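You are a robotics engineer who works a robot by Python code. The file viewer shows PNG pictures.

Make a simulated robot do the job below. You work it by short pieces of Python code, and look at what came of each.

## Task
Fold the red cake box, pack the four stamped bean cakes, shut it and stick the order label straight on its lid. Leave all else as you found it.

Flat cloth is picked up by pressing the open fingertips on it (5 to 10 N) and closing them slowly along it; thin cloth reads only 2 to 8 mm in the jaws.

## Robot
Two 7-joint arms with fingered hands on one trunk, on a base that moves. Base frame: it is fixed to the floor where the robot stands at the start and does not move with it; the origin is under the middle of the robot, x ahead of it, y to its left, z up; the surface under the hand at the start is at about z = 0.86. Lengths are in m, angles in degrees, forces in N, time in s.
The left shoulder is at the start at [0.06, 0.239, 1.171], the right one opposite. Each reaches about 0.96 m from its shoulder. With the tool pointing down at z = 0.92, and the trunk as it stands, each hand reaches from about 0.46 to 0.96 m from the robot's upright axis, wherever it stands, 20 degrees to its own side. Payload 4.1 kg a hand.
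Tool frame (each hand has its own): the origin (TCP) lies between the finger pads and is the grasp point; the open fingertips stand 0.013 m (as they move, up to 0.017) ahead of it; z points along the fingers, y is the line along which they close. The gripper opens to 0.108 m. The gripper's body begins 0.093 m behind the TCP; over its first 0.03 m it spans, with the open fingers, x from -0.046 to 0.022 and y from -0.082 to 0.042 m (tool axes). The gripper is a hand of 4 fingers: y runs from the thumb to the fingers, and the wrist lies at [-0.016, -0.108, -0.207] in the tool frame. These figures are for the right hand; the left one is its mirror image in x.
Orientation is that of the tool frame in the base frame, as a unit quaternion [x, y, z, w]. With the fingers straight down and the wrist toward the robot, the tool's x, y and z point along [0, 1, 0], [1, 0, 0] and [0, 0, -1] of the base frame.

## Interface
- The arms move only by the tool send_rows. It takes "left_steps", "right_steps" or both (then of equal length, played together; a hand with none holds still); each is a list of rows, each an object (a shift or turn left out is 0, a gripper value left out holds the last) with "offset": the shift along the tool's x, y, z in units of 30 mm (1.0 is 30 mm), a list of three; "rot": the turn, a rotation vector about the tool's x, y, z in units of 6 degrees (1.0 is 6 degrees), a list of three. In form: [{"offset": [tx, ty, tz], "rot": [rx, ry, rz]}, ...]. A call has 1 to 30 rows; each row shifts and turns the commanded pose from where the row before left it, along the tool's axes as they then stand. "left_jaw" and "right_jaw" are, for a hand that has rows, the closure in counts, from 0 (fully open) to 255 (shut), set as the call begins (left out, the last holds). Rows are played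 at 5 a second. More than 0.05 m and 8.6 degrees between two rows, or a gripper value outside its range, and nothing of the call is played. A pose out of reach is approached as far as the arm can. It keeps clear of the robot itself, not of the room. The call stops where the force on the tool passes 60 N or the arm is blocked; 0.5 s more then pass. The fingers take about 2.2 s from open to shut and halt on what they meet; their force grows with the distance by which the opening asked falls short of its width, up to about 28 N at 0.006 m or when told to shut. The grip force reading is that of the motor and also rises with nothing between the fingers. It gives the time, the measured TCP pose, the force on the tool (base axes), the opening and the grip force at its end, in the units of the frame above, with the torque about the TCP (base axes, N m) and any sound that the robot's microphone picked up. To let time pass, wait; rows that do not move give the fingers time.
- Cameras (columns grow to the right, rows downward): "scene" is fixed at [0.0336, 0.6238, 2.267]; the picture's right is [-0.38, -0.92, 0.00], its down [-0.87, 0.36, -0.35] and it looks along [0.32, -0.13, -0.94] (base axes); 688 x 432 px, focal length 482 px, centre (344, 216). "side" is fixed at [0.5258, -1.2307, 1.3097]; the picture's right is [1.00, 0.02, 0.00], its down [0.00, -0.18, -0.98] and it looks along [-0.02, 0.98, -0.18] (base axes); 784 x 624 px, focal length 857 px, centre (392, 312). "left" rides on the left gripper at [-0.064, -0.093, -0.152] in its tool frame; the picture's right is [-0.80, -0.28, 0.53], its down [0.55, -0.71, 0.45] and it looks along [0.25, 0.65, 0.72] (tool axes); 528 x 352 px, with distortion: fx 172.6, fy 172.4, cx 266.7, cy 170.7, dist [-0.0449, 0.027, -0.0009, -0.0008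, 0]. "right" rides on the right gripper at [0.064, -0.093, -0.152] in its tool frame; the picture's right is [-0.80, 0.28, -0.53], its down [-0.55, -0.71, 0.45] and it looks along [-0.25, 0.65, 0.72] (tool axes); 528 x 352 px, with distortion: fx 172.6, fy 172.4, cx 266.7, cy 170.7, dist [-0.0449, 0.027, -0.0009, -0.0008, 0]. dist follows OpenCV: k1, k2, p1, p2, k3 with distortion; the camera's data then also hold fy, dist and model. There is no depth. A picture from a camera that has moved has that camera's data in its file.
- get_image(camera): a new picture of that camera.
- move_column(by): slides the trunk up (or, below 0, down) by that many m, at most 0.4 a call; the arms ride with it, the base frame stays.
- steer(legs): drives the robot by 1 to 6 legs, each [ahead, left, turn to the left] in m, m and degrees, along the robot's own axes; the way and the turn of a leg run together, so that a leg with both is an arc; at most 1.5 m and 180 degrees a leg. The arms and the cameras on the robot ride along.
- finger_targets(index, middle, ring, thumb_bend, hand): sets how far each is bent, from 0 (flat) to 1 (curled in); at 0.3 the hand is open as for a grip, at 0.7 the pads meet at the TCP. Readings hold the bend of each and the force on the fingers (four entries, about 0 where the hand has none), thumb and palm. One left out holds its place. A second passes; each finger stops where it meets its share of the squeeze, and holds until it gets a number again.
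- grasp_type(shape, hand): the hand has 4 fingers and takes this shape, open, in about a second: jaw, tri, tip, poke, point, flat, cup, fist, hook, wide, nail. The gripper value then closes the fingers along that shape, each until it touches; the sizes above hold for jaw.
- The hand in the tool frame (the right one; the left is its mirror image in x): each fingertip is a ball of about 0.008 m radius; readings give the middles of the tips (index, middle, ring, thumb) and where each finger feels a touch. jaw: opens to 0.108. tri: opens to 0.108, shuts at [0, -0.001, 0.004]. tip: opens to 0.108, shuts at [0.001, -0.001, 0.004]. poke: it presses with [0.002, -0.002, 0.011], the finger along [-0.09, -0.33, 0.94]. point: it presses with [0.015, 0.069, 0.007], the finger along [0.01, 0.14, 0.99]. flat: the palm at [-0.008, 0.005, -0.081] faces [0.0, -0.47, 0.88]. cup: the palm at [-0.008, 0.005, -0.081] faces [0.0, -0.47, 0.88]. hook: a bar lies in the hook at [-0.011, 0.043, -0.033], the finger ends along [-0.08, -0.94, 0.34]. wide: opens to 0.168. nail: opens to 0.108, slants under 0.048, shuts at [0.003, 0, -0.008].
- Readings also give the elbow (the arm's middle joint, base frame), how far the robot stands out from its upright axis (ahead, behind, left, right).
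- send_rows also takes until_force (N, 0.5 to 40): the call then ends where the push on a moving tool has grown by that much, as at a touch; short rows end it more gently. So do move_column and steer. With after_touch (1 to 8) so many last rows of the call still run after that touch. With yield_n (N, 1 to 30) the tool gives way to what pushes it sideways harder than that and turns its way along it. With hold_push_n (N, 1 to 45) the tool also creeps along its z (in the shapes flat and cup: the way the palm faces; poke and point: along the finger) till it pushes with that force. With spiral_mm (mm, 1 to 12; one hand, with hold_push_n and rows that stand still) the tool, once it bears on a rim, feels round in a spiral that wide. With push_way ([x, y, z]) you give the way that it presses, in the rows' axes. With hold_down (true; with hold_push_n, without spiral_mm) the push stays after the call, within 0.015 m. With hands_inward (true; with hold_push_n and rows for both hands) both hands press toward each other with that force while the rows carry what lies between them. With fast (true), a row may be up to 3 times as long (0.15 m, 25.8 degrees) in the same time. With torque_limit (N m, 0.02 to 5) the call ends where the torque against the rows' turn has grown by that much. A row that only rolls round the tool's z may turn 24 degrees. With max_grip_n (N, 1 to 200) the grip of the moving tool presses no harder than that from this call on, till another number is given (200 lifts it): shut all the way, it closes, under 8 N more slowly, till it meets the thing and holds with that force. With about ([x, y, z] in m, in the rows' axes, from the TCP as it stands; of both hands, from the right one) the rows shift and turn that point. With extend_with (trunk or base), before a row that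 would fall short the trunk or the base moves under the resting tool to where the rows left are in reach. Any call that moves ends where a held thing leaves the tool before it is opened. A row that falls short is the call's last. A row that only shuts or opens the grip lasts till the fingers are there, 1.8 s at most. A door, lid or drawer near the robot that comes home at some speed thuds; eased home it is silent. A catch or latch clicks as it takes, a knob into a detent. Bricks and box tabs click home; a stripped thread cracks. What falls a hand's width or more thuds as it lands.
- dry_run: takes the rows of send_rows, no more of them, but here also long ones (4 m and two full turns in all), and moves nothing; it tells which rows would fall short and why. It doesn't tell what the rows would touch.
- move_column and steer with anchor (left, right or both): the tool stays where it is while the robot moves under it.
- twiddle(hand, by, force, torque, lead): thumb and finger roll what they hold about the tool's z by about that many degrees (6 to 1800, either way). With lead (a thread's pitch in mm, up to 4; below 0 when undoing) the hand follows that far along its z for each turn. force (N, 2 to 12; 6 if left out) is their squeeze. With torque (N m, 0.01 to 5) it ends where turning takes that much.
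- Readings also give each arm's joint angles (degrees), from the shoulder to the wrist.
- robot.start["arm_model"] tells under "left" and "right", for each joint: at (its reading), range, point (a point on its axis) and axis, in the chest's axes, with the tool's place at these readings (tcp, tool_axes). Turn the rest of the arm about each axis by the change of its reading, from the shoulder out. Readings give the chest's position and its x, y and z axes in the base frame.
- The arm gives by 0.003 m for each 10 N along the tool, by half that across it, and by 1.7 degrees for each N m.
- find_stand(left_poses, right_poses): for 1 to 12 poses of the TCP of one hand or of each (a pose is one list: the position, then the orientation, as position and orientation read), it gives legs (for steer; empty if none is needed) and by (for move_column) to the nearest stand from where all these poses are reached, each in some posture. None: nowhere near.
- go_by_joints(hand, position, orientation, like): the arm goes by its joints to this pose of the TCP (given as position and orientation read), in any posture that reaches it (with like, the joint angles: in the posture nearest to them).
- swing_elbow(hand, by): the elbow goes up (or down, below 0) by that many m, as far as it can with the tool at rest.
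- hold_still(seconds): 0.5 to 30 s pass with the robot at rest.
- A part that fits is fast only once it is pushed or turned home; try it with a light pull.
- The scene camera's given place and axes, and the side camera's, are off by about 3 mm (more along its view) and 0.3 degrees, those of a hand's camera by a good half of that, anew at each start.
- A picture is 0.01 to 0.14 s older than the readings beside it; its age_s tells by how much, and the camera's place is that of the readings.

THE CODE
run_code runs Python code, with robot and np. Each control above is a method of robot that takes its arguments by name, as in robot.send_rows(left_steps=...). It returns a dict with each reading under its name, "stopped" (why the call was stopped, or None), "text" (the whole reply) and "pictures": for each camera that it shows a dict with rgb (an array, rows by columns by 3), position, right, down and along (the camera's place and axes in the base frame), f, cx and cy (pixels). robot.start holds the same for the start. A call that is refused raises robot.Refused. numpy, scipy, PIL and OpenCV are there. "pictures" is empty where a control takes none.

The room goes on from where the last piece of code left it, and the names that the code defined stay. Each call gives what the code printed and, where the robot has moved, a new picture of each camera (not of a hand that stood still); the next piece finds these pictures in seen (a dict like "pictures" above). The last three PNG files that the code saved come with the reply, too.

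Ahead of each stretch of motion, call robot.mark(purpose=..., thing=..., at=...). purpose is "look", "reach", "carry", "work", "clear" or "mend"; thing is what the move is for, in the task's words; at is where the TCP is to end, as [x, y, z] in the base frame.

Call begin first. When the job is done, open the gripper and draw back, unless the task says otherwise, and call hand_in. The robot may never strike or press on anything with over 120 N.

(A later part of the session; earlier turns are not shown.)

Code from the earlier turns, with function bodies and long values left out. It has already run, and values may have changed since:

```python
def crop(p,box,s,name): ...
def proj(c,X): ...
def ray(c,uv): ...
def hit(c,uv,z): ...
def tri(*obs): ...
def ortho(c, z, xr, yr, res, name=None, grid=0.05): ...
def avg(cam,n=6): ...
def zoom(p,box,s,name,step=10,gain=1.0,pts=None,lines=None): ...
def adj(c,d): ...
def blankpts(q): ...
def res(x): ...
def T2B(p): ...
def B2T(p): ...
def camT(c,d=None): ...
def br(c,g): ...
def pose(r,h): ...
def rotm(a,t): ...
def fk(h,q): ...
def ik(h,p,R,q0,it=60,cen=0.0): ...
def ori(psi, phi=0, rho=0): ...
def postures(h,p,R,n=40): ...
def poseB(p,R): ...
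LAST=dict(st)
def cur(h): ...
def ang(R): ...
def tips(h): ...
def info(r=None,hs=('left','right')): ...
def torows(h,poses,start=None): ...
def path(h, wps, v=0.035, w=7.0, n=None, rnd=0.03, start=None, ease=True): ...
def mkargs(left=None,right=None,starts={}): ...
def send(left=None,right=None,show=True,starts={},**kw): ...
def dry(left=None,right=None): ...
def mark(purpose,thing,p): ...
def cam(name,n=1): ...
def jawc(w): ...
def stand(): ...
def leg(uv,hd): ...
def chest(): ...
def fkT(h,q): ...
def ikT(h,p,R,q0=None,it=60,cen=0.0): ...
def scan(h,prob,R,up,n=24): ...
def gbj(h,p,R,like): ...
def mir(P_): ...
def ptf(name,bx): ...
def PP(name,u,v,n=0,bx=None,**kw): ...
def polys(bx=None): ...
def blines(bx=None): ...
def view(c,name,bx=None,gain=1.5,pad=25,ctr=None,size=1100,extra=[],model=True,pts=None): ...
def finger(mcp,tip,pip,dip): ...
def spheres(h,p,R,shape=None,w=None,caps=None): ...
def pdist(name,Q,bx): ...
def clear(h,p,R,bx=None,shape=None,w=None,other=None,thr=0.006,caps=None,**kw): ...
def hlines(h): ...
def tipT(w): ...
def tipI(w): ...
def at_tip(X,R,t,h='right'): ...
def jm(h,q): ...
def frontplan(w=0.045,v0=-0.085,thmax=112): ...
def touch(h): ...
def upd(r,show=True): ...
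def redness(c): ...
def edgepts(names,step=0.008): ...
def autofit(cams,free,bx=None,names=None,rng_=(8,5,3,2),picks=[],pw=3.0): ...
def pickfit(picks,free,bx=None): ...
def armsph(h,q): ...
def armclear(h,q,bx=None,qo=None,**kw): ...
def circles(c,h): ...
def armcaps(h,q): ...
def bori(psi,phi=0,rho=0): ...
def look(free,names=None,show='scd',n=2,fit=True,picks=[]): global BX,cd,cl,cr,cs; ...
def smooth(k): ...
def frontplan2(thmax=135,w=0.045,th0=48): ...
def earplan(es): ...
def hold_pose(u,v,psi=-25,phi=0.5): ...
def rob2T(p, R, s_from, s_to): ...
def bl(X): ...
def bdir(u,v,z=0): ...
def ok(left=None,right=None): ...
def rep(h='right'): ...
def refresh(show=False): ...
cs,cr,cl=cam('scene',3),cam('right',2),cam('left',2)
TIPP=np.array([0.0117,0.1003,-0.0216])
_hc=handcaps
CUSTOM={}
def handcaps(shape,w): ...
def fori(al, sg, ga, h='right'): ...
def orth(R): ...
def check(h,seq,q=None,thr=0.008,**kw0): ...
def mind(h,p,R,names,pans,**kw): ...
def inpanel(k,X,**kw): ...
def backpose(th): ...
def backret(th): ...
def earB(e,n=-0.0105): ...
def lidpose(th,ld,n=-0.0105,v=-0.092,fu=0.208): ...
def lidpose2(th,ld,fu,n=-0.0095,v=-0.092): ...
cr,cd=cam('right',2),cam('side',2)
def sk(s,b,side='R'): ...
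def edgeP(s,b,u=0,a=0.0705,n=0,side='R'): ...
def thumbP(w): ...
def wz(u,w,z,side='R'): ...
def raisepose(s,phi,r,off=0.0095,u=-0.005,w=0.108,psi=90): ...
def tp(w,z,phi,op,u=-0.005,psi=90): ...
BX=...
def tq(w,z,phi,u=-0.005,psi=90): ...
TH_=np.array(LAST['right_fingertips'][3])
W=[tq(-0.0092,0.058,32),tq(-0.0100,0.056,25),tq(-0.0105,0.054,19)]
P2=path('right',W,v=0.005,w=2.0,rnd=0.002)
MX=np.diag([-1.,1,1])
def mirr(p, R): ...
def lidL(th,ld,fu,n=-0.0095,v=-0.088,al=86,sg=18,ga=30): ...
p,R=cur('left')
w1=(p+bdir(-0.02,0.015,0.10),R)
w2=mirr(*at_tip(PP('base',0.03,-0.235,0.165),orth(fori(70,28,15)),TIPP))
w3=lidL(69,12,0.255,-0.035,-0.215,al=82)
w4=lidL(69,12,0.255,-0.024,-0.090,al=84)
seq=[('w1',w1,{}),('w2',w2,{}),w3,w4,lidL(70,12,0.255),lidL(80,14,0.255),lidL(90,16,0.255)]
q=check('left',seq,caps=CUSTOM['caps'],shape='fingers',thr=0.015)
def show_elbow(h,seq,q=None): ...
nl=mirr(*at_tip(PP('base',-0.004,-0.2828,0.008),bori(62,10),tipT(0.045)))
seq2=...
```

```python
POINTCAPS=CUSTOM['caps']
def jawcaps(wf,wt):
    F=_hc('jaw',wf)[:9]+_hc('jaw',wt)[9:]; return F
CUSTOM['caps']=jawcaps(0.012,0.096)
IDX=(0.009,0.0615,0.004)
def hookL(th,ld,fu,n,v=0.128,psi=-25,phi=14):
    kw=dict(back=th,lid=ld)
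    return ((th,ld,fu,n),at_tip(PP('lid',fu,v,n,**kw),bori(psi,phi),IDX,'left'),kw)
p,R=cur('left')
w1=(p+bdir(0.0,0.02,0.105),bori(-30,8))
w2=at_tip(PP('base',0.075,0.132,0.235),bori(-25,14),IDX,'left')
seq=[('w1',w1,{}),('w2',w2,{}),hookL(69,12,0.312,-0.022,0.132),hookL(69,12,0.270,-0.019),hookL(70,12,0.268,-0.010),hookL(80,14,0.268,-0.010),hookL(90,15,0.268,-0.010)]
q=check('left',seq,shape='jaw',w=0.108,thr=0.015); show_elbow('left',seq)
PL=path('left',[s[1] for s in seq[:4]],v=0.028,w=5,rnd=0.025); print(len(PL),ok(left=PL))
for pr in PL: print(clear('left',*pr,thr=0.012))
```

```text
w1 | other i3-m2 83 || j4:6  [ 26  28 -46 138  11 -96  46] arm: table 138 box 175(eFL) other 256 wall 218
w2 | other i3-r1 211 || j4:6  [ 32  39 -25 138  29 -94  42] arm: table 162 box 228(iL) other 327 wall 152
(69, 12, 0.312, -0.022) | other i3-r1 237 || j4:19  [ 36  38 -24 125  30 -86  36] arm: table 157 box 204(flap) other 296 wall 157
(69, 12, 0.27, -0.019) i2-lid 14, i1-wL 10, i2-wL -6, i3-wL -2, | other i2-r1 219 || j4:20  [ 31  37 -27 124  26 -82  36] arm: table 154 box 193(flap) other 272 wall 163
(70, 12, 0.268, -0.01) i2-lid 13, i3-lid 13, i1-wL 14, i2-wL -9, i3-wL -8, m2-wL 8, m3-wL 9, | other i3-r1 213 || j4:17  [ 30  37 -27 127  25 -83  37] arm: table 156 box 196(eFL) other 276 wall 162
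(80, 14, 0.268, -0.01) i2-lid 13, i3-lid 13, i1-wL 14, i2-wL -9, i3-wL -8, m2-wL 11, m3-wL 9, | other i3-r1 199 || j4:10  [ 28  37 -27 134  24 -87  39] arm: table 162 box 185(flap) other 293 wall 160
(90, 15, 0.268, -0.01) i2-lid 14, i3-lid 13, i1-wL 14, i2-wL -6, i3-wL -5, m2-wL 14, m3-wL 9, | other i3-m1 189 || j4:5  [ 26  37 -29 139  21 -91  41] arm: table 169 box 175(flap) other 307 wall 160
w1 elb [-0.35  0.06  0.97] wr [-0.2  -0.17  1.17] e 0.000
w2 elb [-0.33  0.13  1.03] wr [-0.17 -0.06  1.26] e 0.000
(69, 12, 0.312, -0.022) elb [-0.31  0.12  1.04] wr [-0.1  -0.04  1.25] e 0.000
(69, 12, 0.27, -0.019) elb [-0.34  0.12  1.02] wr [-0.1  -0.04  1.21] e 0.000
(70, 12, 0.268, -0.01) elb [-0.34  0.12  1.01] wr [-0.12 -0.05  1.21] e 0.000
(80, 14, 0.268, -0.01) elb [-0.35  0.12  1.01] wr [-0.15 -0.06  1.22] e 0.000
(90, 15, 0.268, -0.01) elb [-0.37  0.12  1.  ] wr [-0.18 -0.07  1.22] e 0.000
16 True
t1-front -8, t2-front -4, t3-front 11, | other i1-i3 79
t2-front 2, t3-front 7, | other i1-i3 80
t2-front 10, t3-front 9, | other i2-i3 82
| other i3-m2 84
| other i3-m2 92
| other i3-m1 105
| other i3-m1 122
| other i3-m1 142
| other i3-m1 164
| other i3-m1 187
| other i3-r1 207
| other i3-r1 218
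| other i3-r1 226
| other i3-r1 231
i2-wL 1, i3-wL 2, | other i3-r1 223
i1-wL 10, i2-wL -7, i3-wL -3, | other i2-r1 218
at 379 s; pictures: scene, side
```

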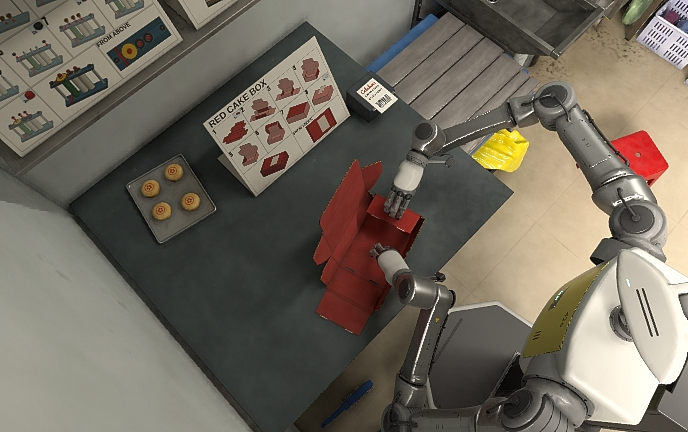

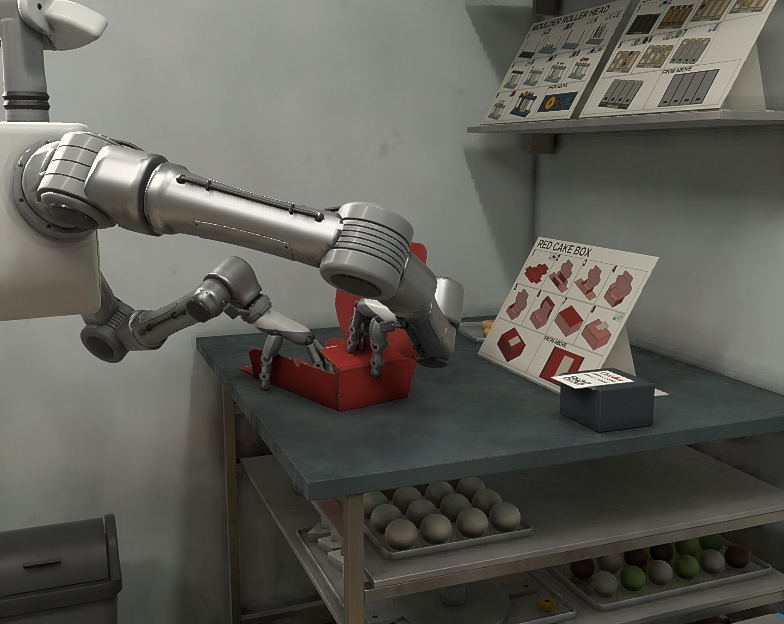

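```python
IDX=(0.009,0.028,0.004)
def hookL(th,ld,fu,n,v=0.127,psi=-20,phi=6):
    kw=dict(back=th,lid=ld)
    return ((th,ld,fu,n),at_tip(PP('lid',fu,v,n,**kw),bori(psi,phi),IDX,'left'),kw)
p,R=cur('left')
w1=(p+bdir(0.0,0.012,0.095),bori(-30,6))
w2=at_tip(PP('base',0.075,0.128,0.238),bori(-22,8),IDX,'left')
seq=[('w1',w1,{}),('w2',w2,{}),hookL(69,12,0.315,-0.024,0.130),hookL(69,12,0.270,-0.020),hookL(70,12,0.270,-0.010),hookL(80,14,0.270,-0.010),hookL(90,15,0.270,-0.010)]
q=check('left',seq,shape='jaw',w=0.04,thr=0.012); show_elbow('left',seq)
PA=path('left',[w1],v=0.025,w=5)
PL=path('left',[s[1] for s in seq[1:4]],v=0.026,w=5,rnd=0.02,start=w1); print(len(PA),len(PL))
for pr in PL: print(clear('left',*pr,thr=0.012,w=0.04))
PM=path('left',[s[1] for s in seq[4:]],v=0.008,start=PL[-1])
print(ok(left=PA+PL+PM[1::2]))
```

```text
w1 | other i1-m1 91 || j4:8  [ 27  27 -47 136  12 -96  46] arm: table 132 box 166(eFL) other 244 wall 226
w2 | other i3-r1 209 || j6:13  [  40   34  -25  130   32 -102   43] arm: table 146 box 195(iL) other 305 wall 179
(69, 12, 0.315, -0.024) | other i3-r1 237 || j6:20  [ 45  34 -26 115  33 -95  38] arm: table 154 box 169(flap) other 284 wall 188
(69, 12, 0.27, -0.02) i1-flap 11, palm-flap 12, i2-wL 10, i3-wL 11, | other i3-r1 219 || j6:23  [ 40  33 -28 116  29 -92  38] arm: table 140 box 152(flap) other 253 wall 189
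(70, 12, 0.27, -0.01) i1-lid 10, i2-lid 9, i3-lid 11, i1-flap 10, i2-flap 12, i2-wL 0, i3-wL 1, m3-wL 7, | other i3-r1 213 || j6:21  [ 40  33 -28 118  29 -94  39] arm: table 139 box 159(flap) other 257 wall 188
(80, 14, 0.27, -0.01) i2-lid 11, i2-wL 3, i3-wL 1, m3-wL 7, | other i3-r1 199 || j6:17  [ 38  33 -28 126  28 -98  42] arm: table 138 box 146(flap) other 271 wall 186
(90, 15, 0.27, -0.01) i2-wL 6, i3-wL 1, m3-wL 7, | other i3-m1 188 || j4:12  [  35   33  -29  132   27 -102   45] arm: table 137 box 136(flap) other 282 wall 185
w1 elb [-0.35  0.05  0.96] wr [-0.19 -0.17  1.16] e 0.000
w2 elb [-0.28  0.1   1.05] wr [-0.12 -0.08  1.29] e 0.000
(69, 12, 0.315, -0.024) elb [-0.26  0.09  1.07] wr [-0.04 -0.06  1.28] e 0.000
(69, 12, 0.27, -0.02) elb [-0.28  0.09  1.04] wr [-0.05 -0.06  1.24] e 0.000
(70, 12, 0.27, -0.01) elb [-0.28  0.09  1.04] wr [-0.06 -0.07  1.24] e 0.000
(80, 14, 0.27, -0.01) elb [-0.29  0.09  1.03] wr [-0.1  -0.08  1.25] e 0.000
(90, 15, 0.27, -0.01) elb [-0.3   0.09  1.02] wr [-0.13 -0.09  1.25] e 0.000
5 14
| other i1-m1 94
| other i1-m1 103
| other i2-m1 115
| other i2-m1 128
| other i3-m1 144
| other i3-m1 161
| other i3-m1 179
| other i3-r1 199
| other i3-r1 212
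| other i3-r1 220
| other i3-r1 230
| other i3-r1 232
| other i3-r1 223
i1-flap 11, palm-flap 11, i2-wL 11, i3-wL 12, | other i3-r1 219
True
at 381 s; pictures: scene, side
```

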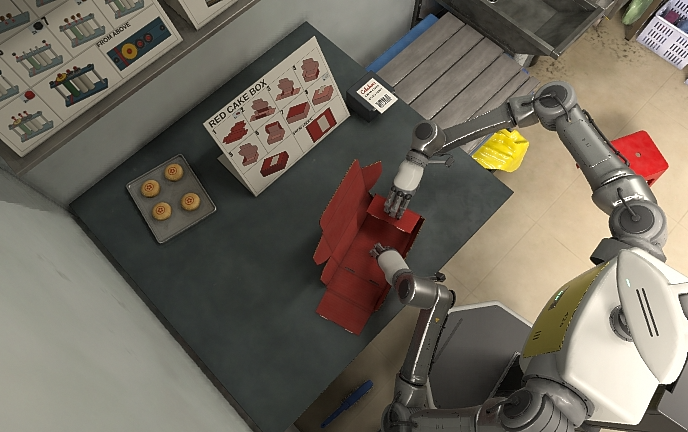

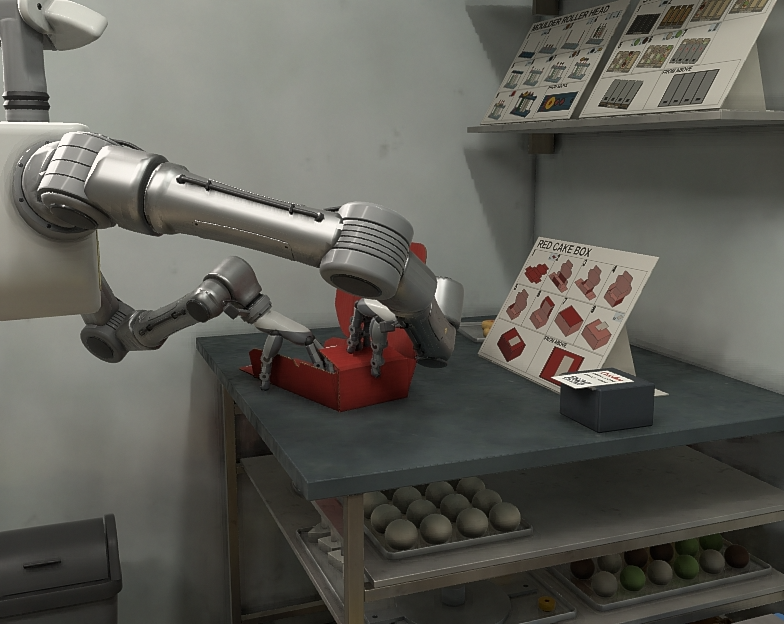

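```python
mark('reach','lid of the cake box',seq[3][1][0])
r=send(left=PA,show=False); print(r['stopped'])
PL=path('left',[s[1] for s in seq[1:3]],v=0.026,w=5,rnd=0.02)
r=send(left=PL,left_jaw=jawc(0.04)); rep('right')
look(['u','v','yaw','back','front'],names=['base','sL','iL','back','lid','front','eBL','eFL','flap','wL'],n=2)
view(cs,'s.png'); view(cd,'d.png'); view(cl,'l.png')
print(clear('right',*cur('right'),back=84,lid=13,thr=0.012))
```

```text
None
t 386.0 stopped: None
  > left joints allow a turn about the tool's z of: [220.0, -40.0]
l p [ 0.0897 -0.0786  1.0899] ang [-3.1  6.  -0.4] F [ 0.   0.3 -0.1] w 0.0381 ff [0.0, 0.1, 0.0, 0.0, 0.0, 0.1] q [ 45  34 -25 116  33 -96  38] elb [-0.26  0.1   1.06]
r p [ 0.0221 -0.3442  0.9574] ang [107.   32.9  -0. ] F [ 1.2 -1.1  4.8] w 0.0515 ff [4.0, 0.0, 0.1, 0.0, 0.0, 0.0] q [ 62  55 -89  86  -9  48  66] elb [-0.11 -0.77  1.19]
r tips [[-0.0207, -0.0735, 0.0955], [-0.0042, -0.1286, 0.0623]] touch [[-0.0245, -0.0675, 0.0901], None, None, None]
{'u': 0.0063, 'v': -0.2655, 'yaw': 17.0, 'back': 68.7, 'front': 82.6} n 423 med 0.48
s.png box (289, 132, 451, 360) scale 5.0
d.png box (212, 210, 455, 436) scale 4.5
l.png box (256, 0, 528, 352) scale 3.0
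palm-wR -4, t2-sR 4, t3-sR -2, t2-tR 4, t3-tR -0, i3-iR 1, m3-iR 1, r3-iR 5, t2-iR 5, t3-iR 5, | other r1-i3 239
at 386 s; pictures: scene, left, side, s.png, d.png, l.png
```

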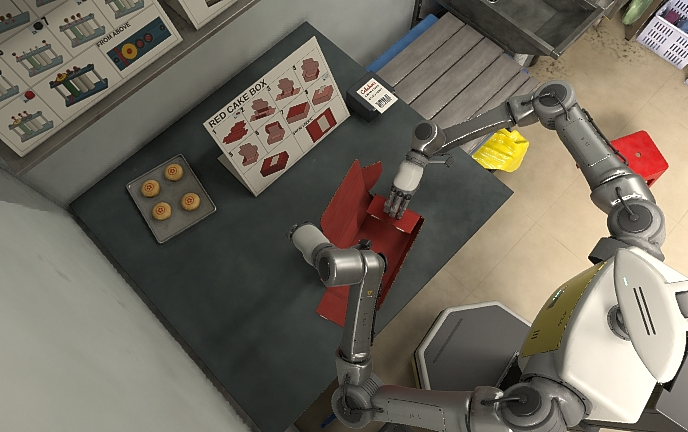

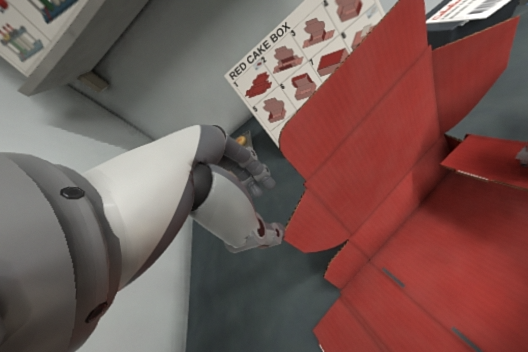

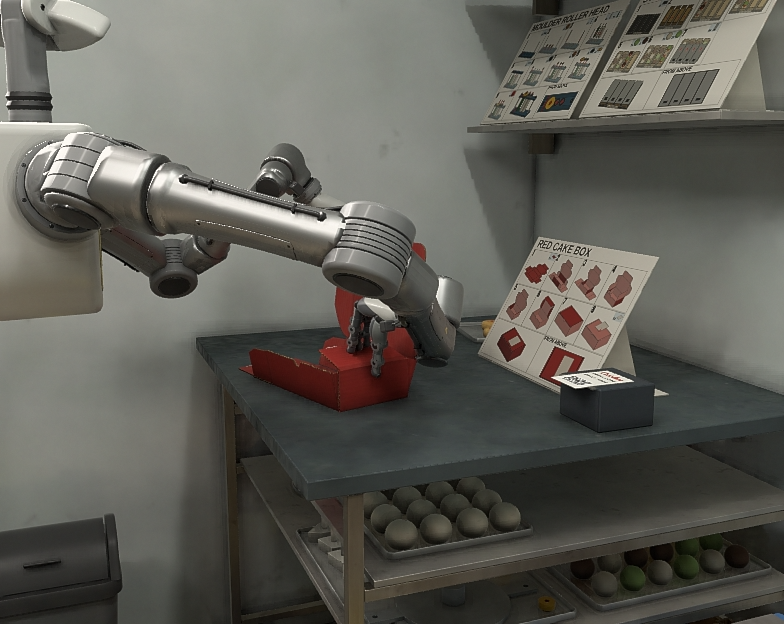

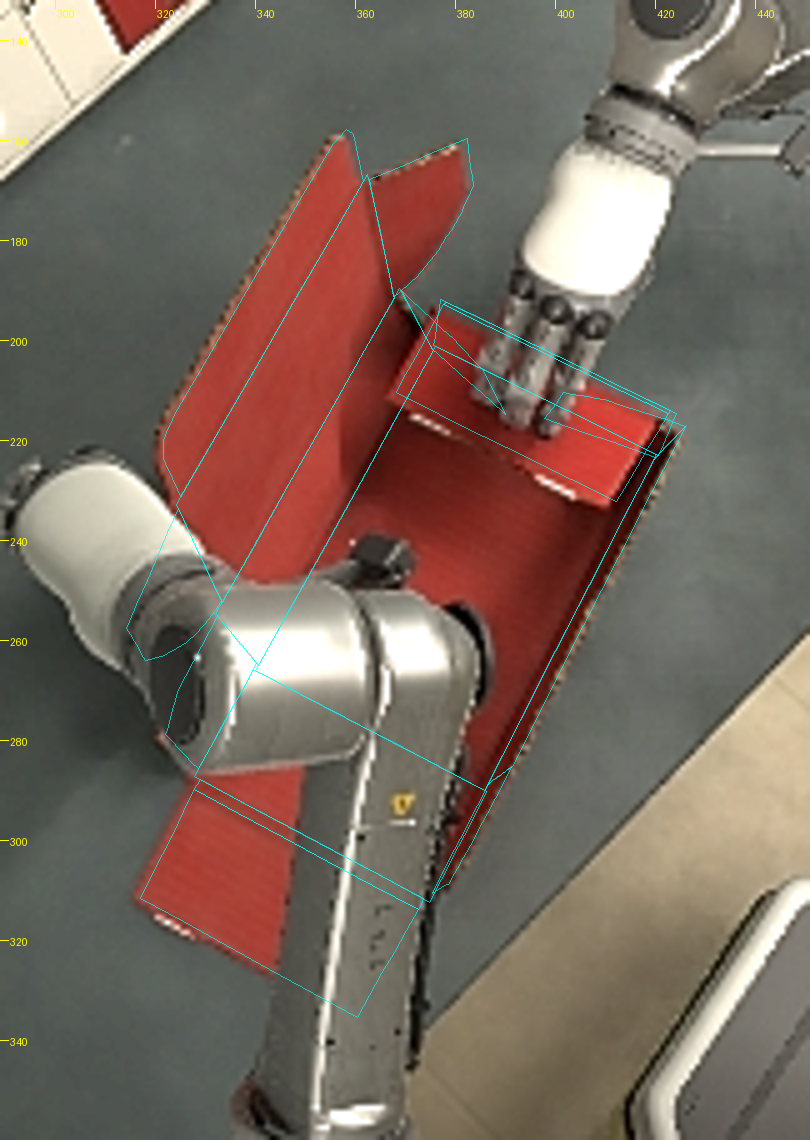

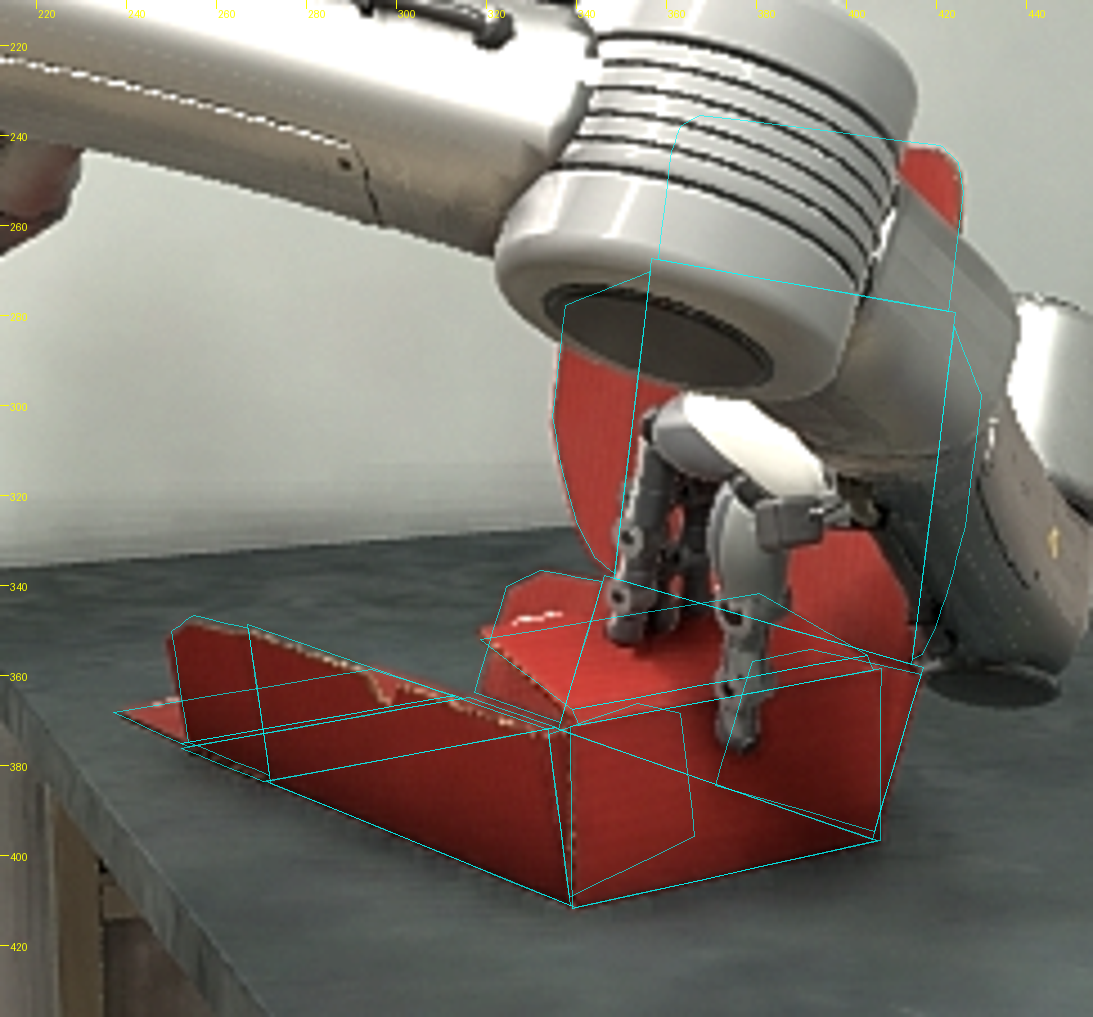

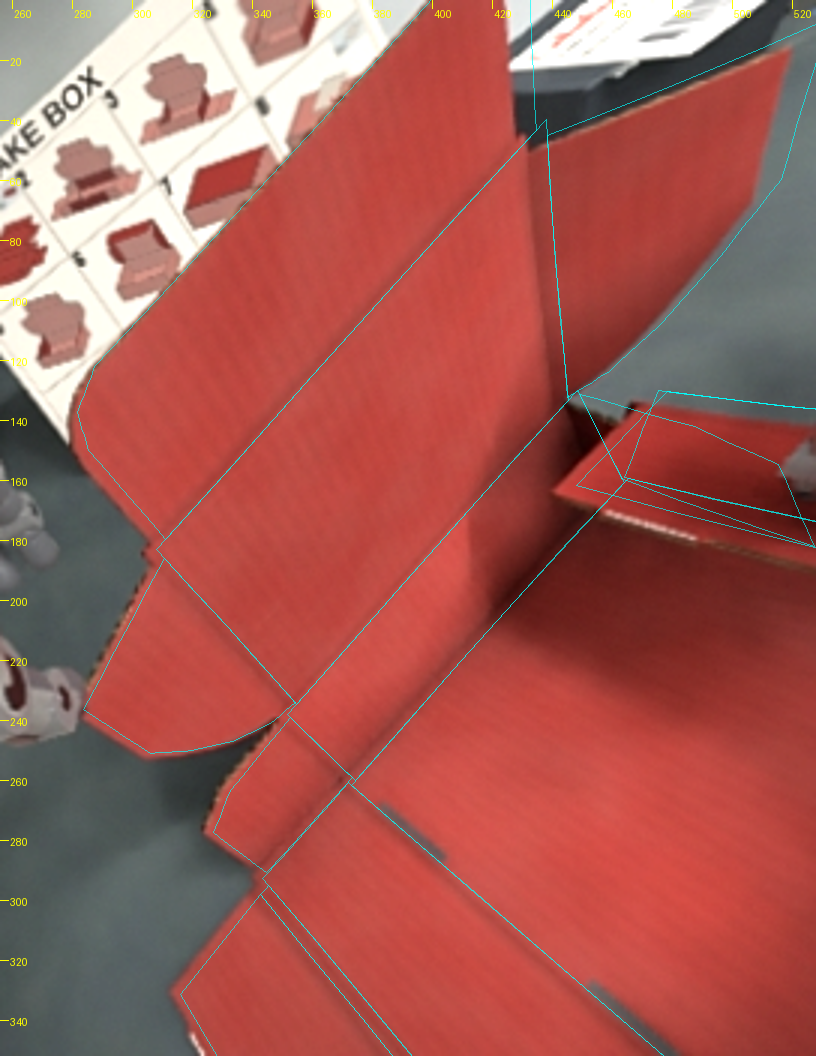

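```python
BX.update(u=0.0085,v=-0.2615,yaw=16.9,front=78,back=69)
seq=[hookL(69,12,0.272,-0.021,0.129),hookL(70,12,0.270,-0.009,0.129),hookL(77,15,0.270,-0.008,0.129),hookL(84,16,0.270,-0.008,0.129)]
PL=path('left',[s[1] for s in seq],v=0.008,rnd=0.006); print(len(PL))
if ok(left=PL):
    mark('work','back wall of the cake box',PL[-1][0])
    r=send(left=PL,until_force=4); rep('left'); rep('right')
    BX.update(back=83,lid=14)
    cs,cd,cl,cr=cam('scene',2),cam('side',2),cam('left',2),cam('right',2)
    BX=autofit([cs,cd],['u','v','yaw','back','lid','front'],names=['base','sL','iL','back','lid','front','eBL','eFL','flap','wL','sR'])
    view(cs,'s.png'); view(cd,'d.png'); view(cl,'l.png')
```

```text
16
t 391.1 stopped: None
  > left joints allow a turn about the tool's z of: [240.0, -30.0]
l p [ 0.0128 -0.1093  1.0564] ang [-3.1  5.9  0.1] F [ 0.9 -0.2 -0.8] w 0.0393 ff [0.5, 0.0, 0.1, 0.0, 0.1, 0.1] q [  37   33  -28  130   27 -102   44] elb [-0.3   0.09  1.02]
r p [ 0.0222 -0.345   0.9575] ang [107.   32.9  -0. ] F [ 0.  -0.4  3.4] w 0.0508 ff [3.4, 0.1, 0.0, 0.0, 0.1, 0.1] q [ 62  55 -89  86  -9  48  66] elb [-0.11 -0.78  1.19]
l tips [[0.0714, 0.1278, 0.1934], [0.0236, 0.1565, 0.1886]] touch [[0.0651, 0.1265, 0.1921], None, None, None]
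r tips [[-0.0191, -0.0743, 0.0952], [-0.0039, -0.129, 0.0624]] touch [[-0.0243, -0.0691, 0.09], None, None, None]
{'u': 0.006, 'v': -0.2667, 'yaw': 16.9, 'back': 85.7, 'lid': 12.8, 'front': 83.2} n 386 med 0.35
s.png box (292, 143, 451, 360) scale 5.0
d.png box (212, 210, 433, 437) scale 5.0
l.png box (226, 0, 528, 352) scale 3.0
at 391 s; pictures: scene, left, side, s.png, d.png, l.png
```

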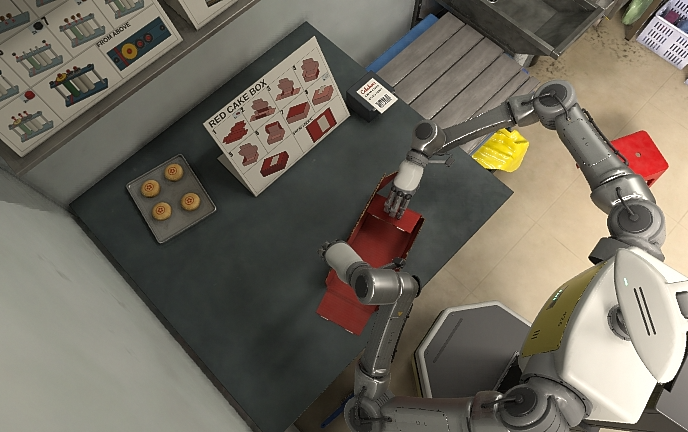

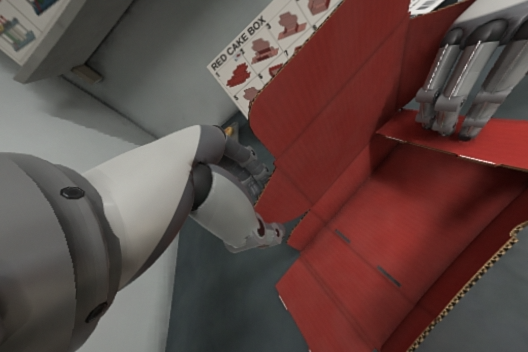

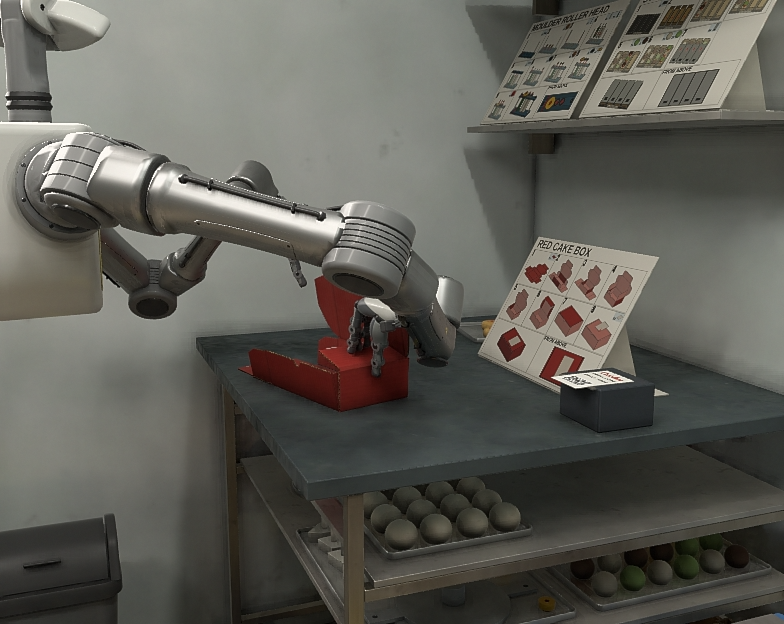

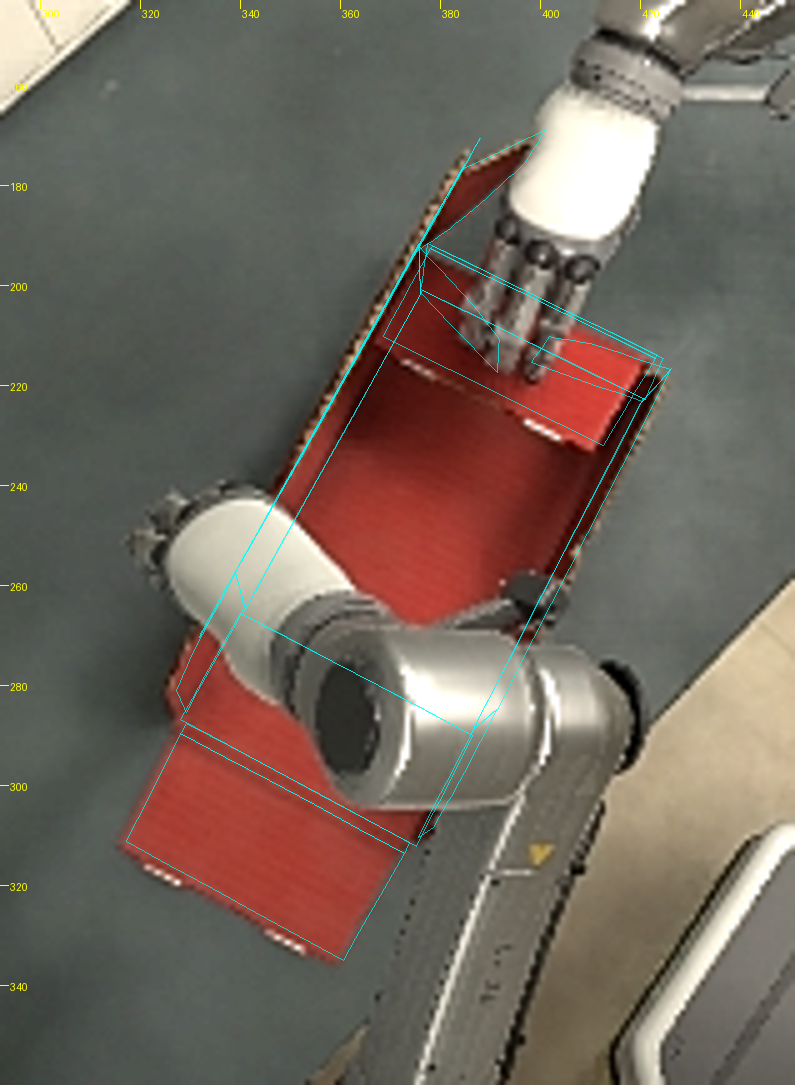

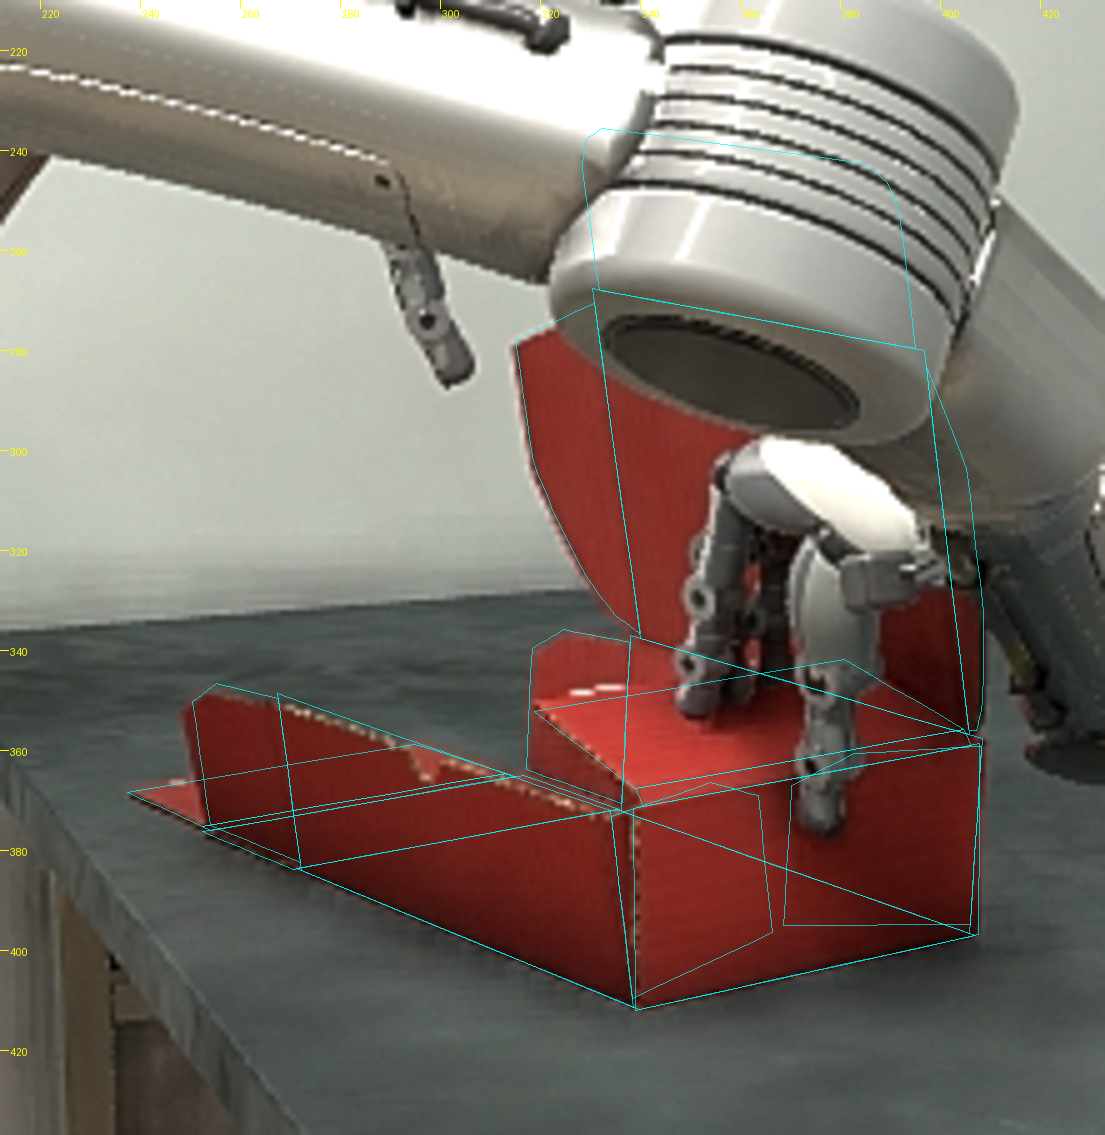

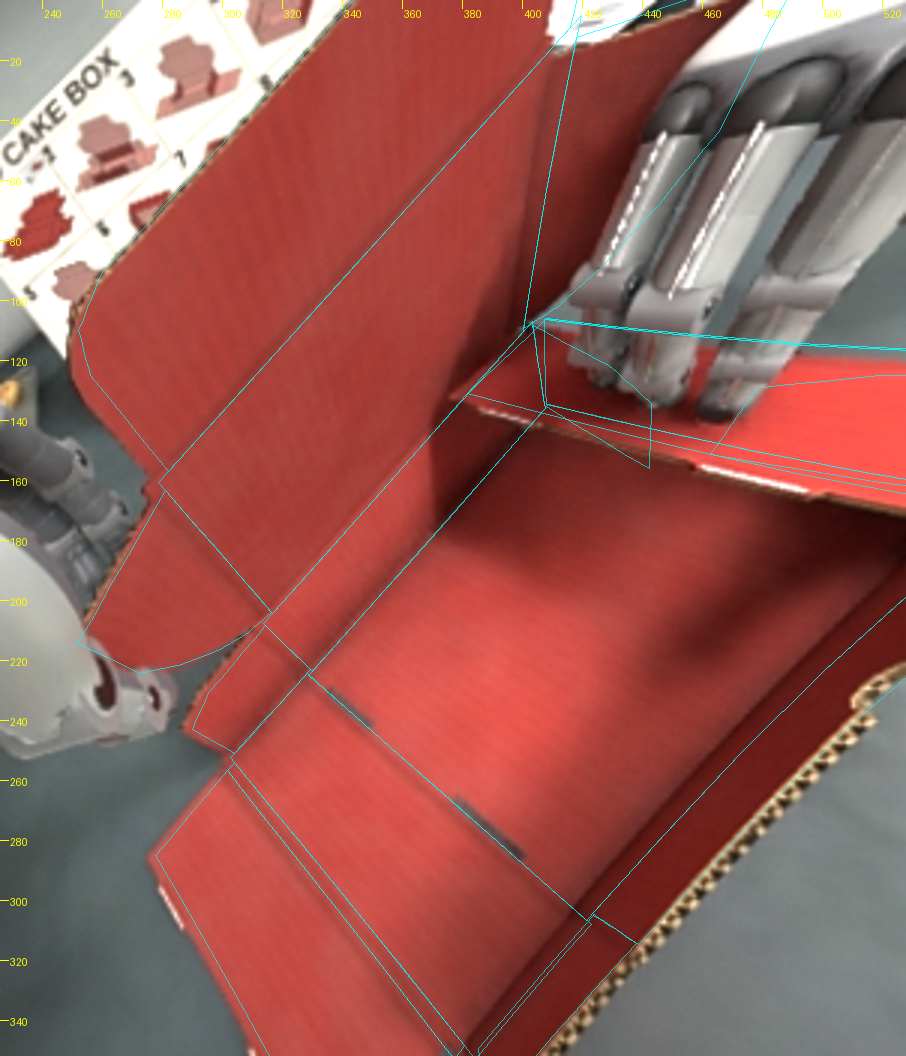

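```python
BX.update(u=0.0080,v=-0.2615,yaw=16.9,front=78,back=84,lid=13)
TH_=np.array(LAST['right_fingertips'][3]); print(LAST['right_fingertips'],LAST['right_bend']); rep()
W=[tq(-0.0098,0.059,26),tq(-0.0102,0.056,18),tq(-0.0105,0.052,10)]
for pr in W: print(clear('right',*pr,thr=0.004,**sk(90,120)))
P2=path('right',W,v=0.005,w=2.2,rnd=0.002); print(len(P2))
if ok(right=P2):
    mark('work','right inner wall of the cake box',W[-1][0])
    r=send(right=P2,until_force=7); rep()
    BX.update(sk(90,118))
    look([],fit=False)
    view(cs,'s.png'); view(cd,'d.png'); zoom(cl,(330,40,528,260),5,'l.png',gain=2.0)
```

```text
[[0.0079, 0.0077, 0.0058], [-0.0088, 0.0122, 0.0035], [-0.0273, 0.0134, 0.0001], [-0.0072, -0.0561, 0.0036]] [0.65, 0.67, 0.66, 0.31]
r tips [[-0.0186, -0.0745, 0.0952], [-0.0034, -0.1292, 0.0624]] touch [[-0.0239, -0.0693, 0.09], None, None, None]
palm-wR 1, t2-sR 3, t3-sR 1, t2-tR 3, t3-tR 3, | other r1-i3 186
palm-wR 0, t2-sR -0, t3-sR 1, t2-tR -0, t3-tR 1, | other r1-i3 181
flange-wR -1, t2-sR -4, t3-sR -2, t2-tR -4, t3-tR -2, t2-iR 2, | other palm-i3 174
12
t 394.0 stopped: None
  > right joints allow a turn about the tool's z of: [170.0, -360.0]
l p [ 0.0128 -0.109   1.0563] ang [-3.1  5.9  0.1] F [1.  0.3 0. ] w 0.0387 ff [0.3, 0.1, 0.0, 0.0, 0.0, 0.0] q [  37   33  -28  130   27 -102   44] elb [-0.3   0.09  1.02]
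r p [ 0.0178 -0.336   0.927 ] ang [106.5   9.5   0.1] F [ 0.6 -0.   4.1] w 0.0458 ff [4.1, 0.1, 0.0, 0.0, 0.5, 0.0] q [  79   52 -106   89  -24   35   85] elb [-0.08 -0.73  1.27]
r tips [[-0.02, -0.0707, 0.0622], [-0.0058, -0.1287, 0.0531]] touch [[-0.0208, -0.073, 0.056], None, None, [-0.0085, -0.1201, 0.0729]]
s.png box (290, 143, 451, 360) scale 5.0
d.png box (212, 209, 435, 436) scale 5.0
at 394 s; pictures: scene, right, side, s.png, d.png, l.png
```

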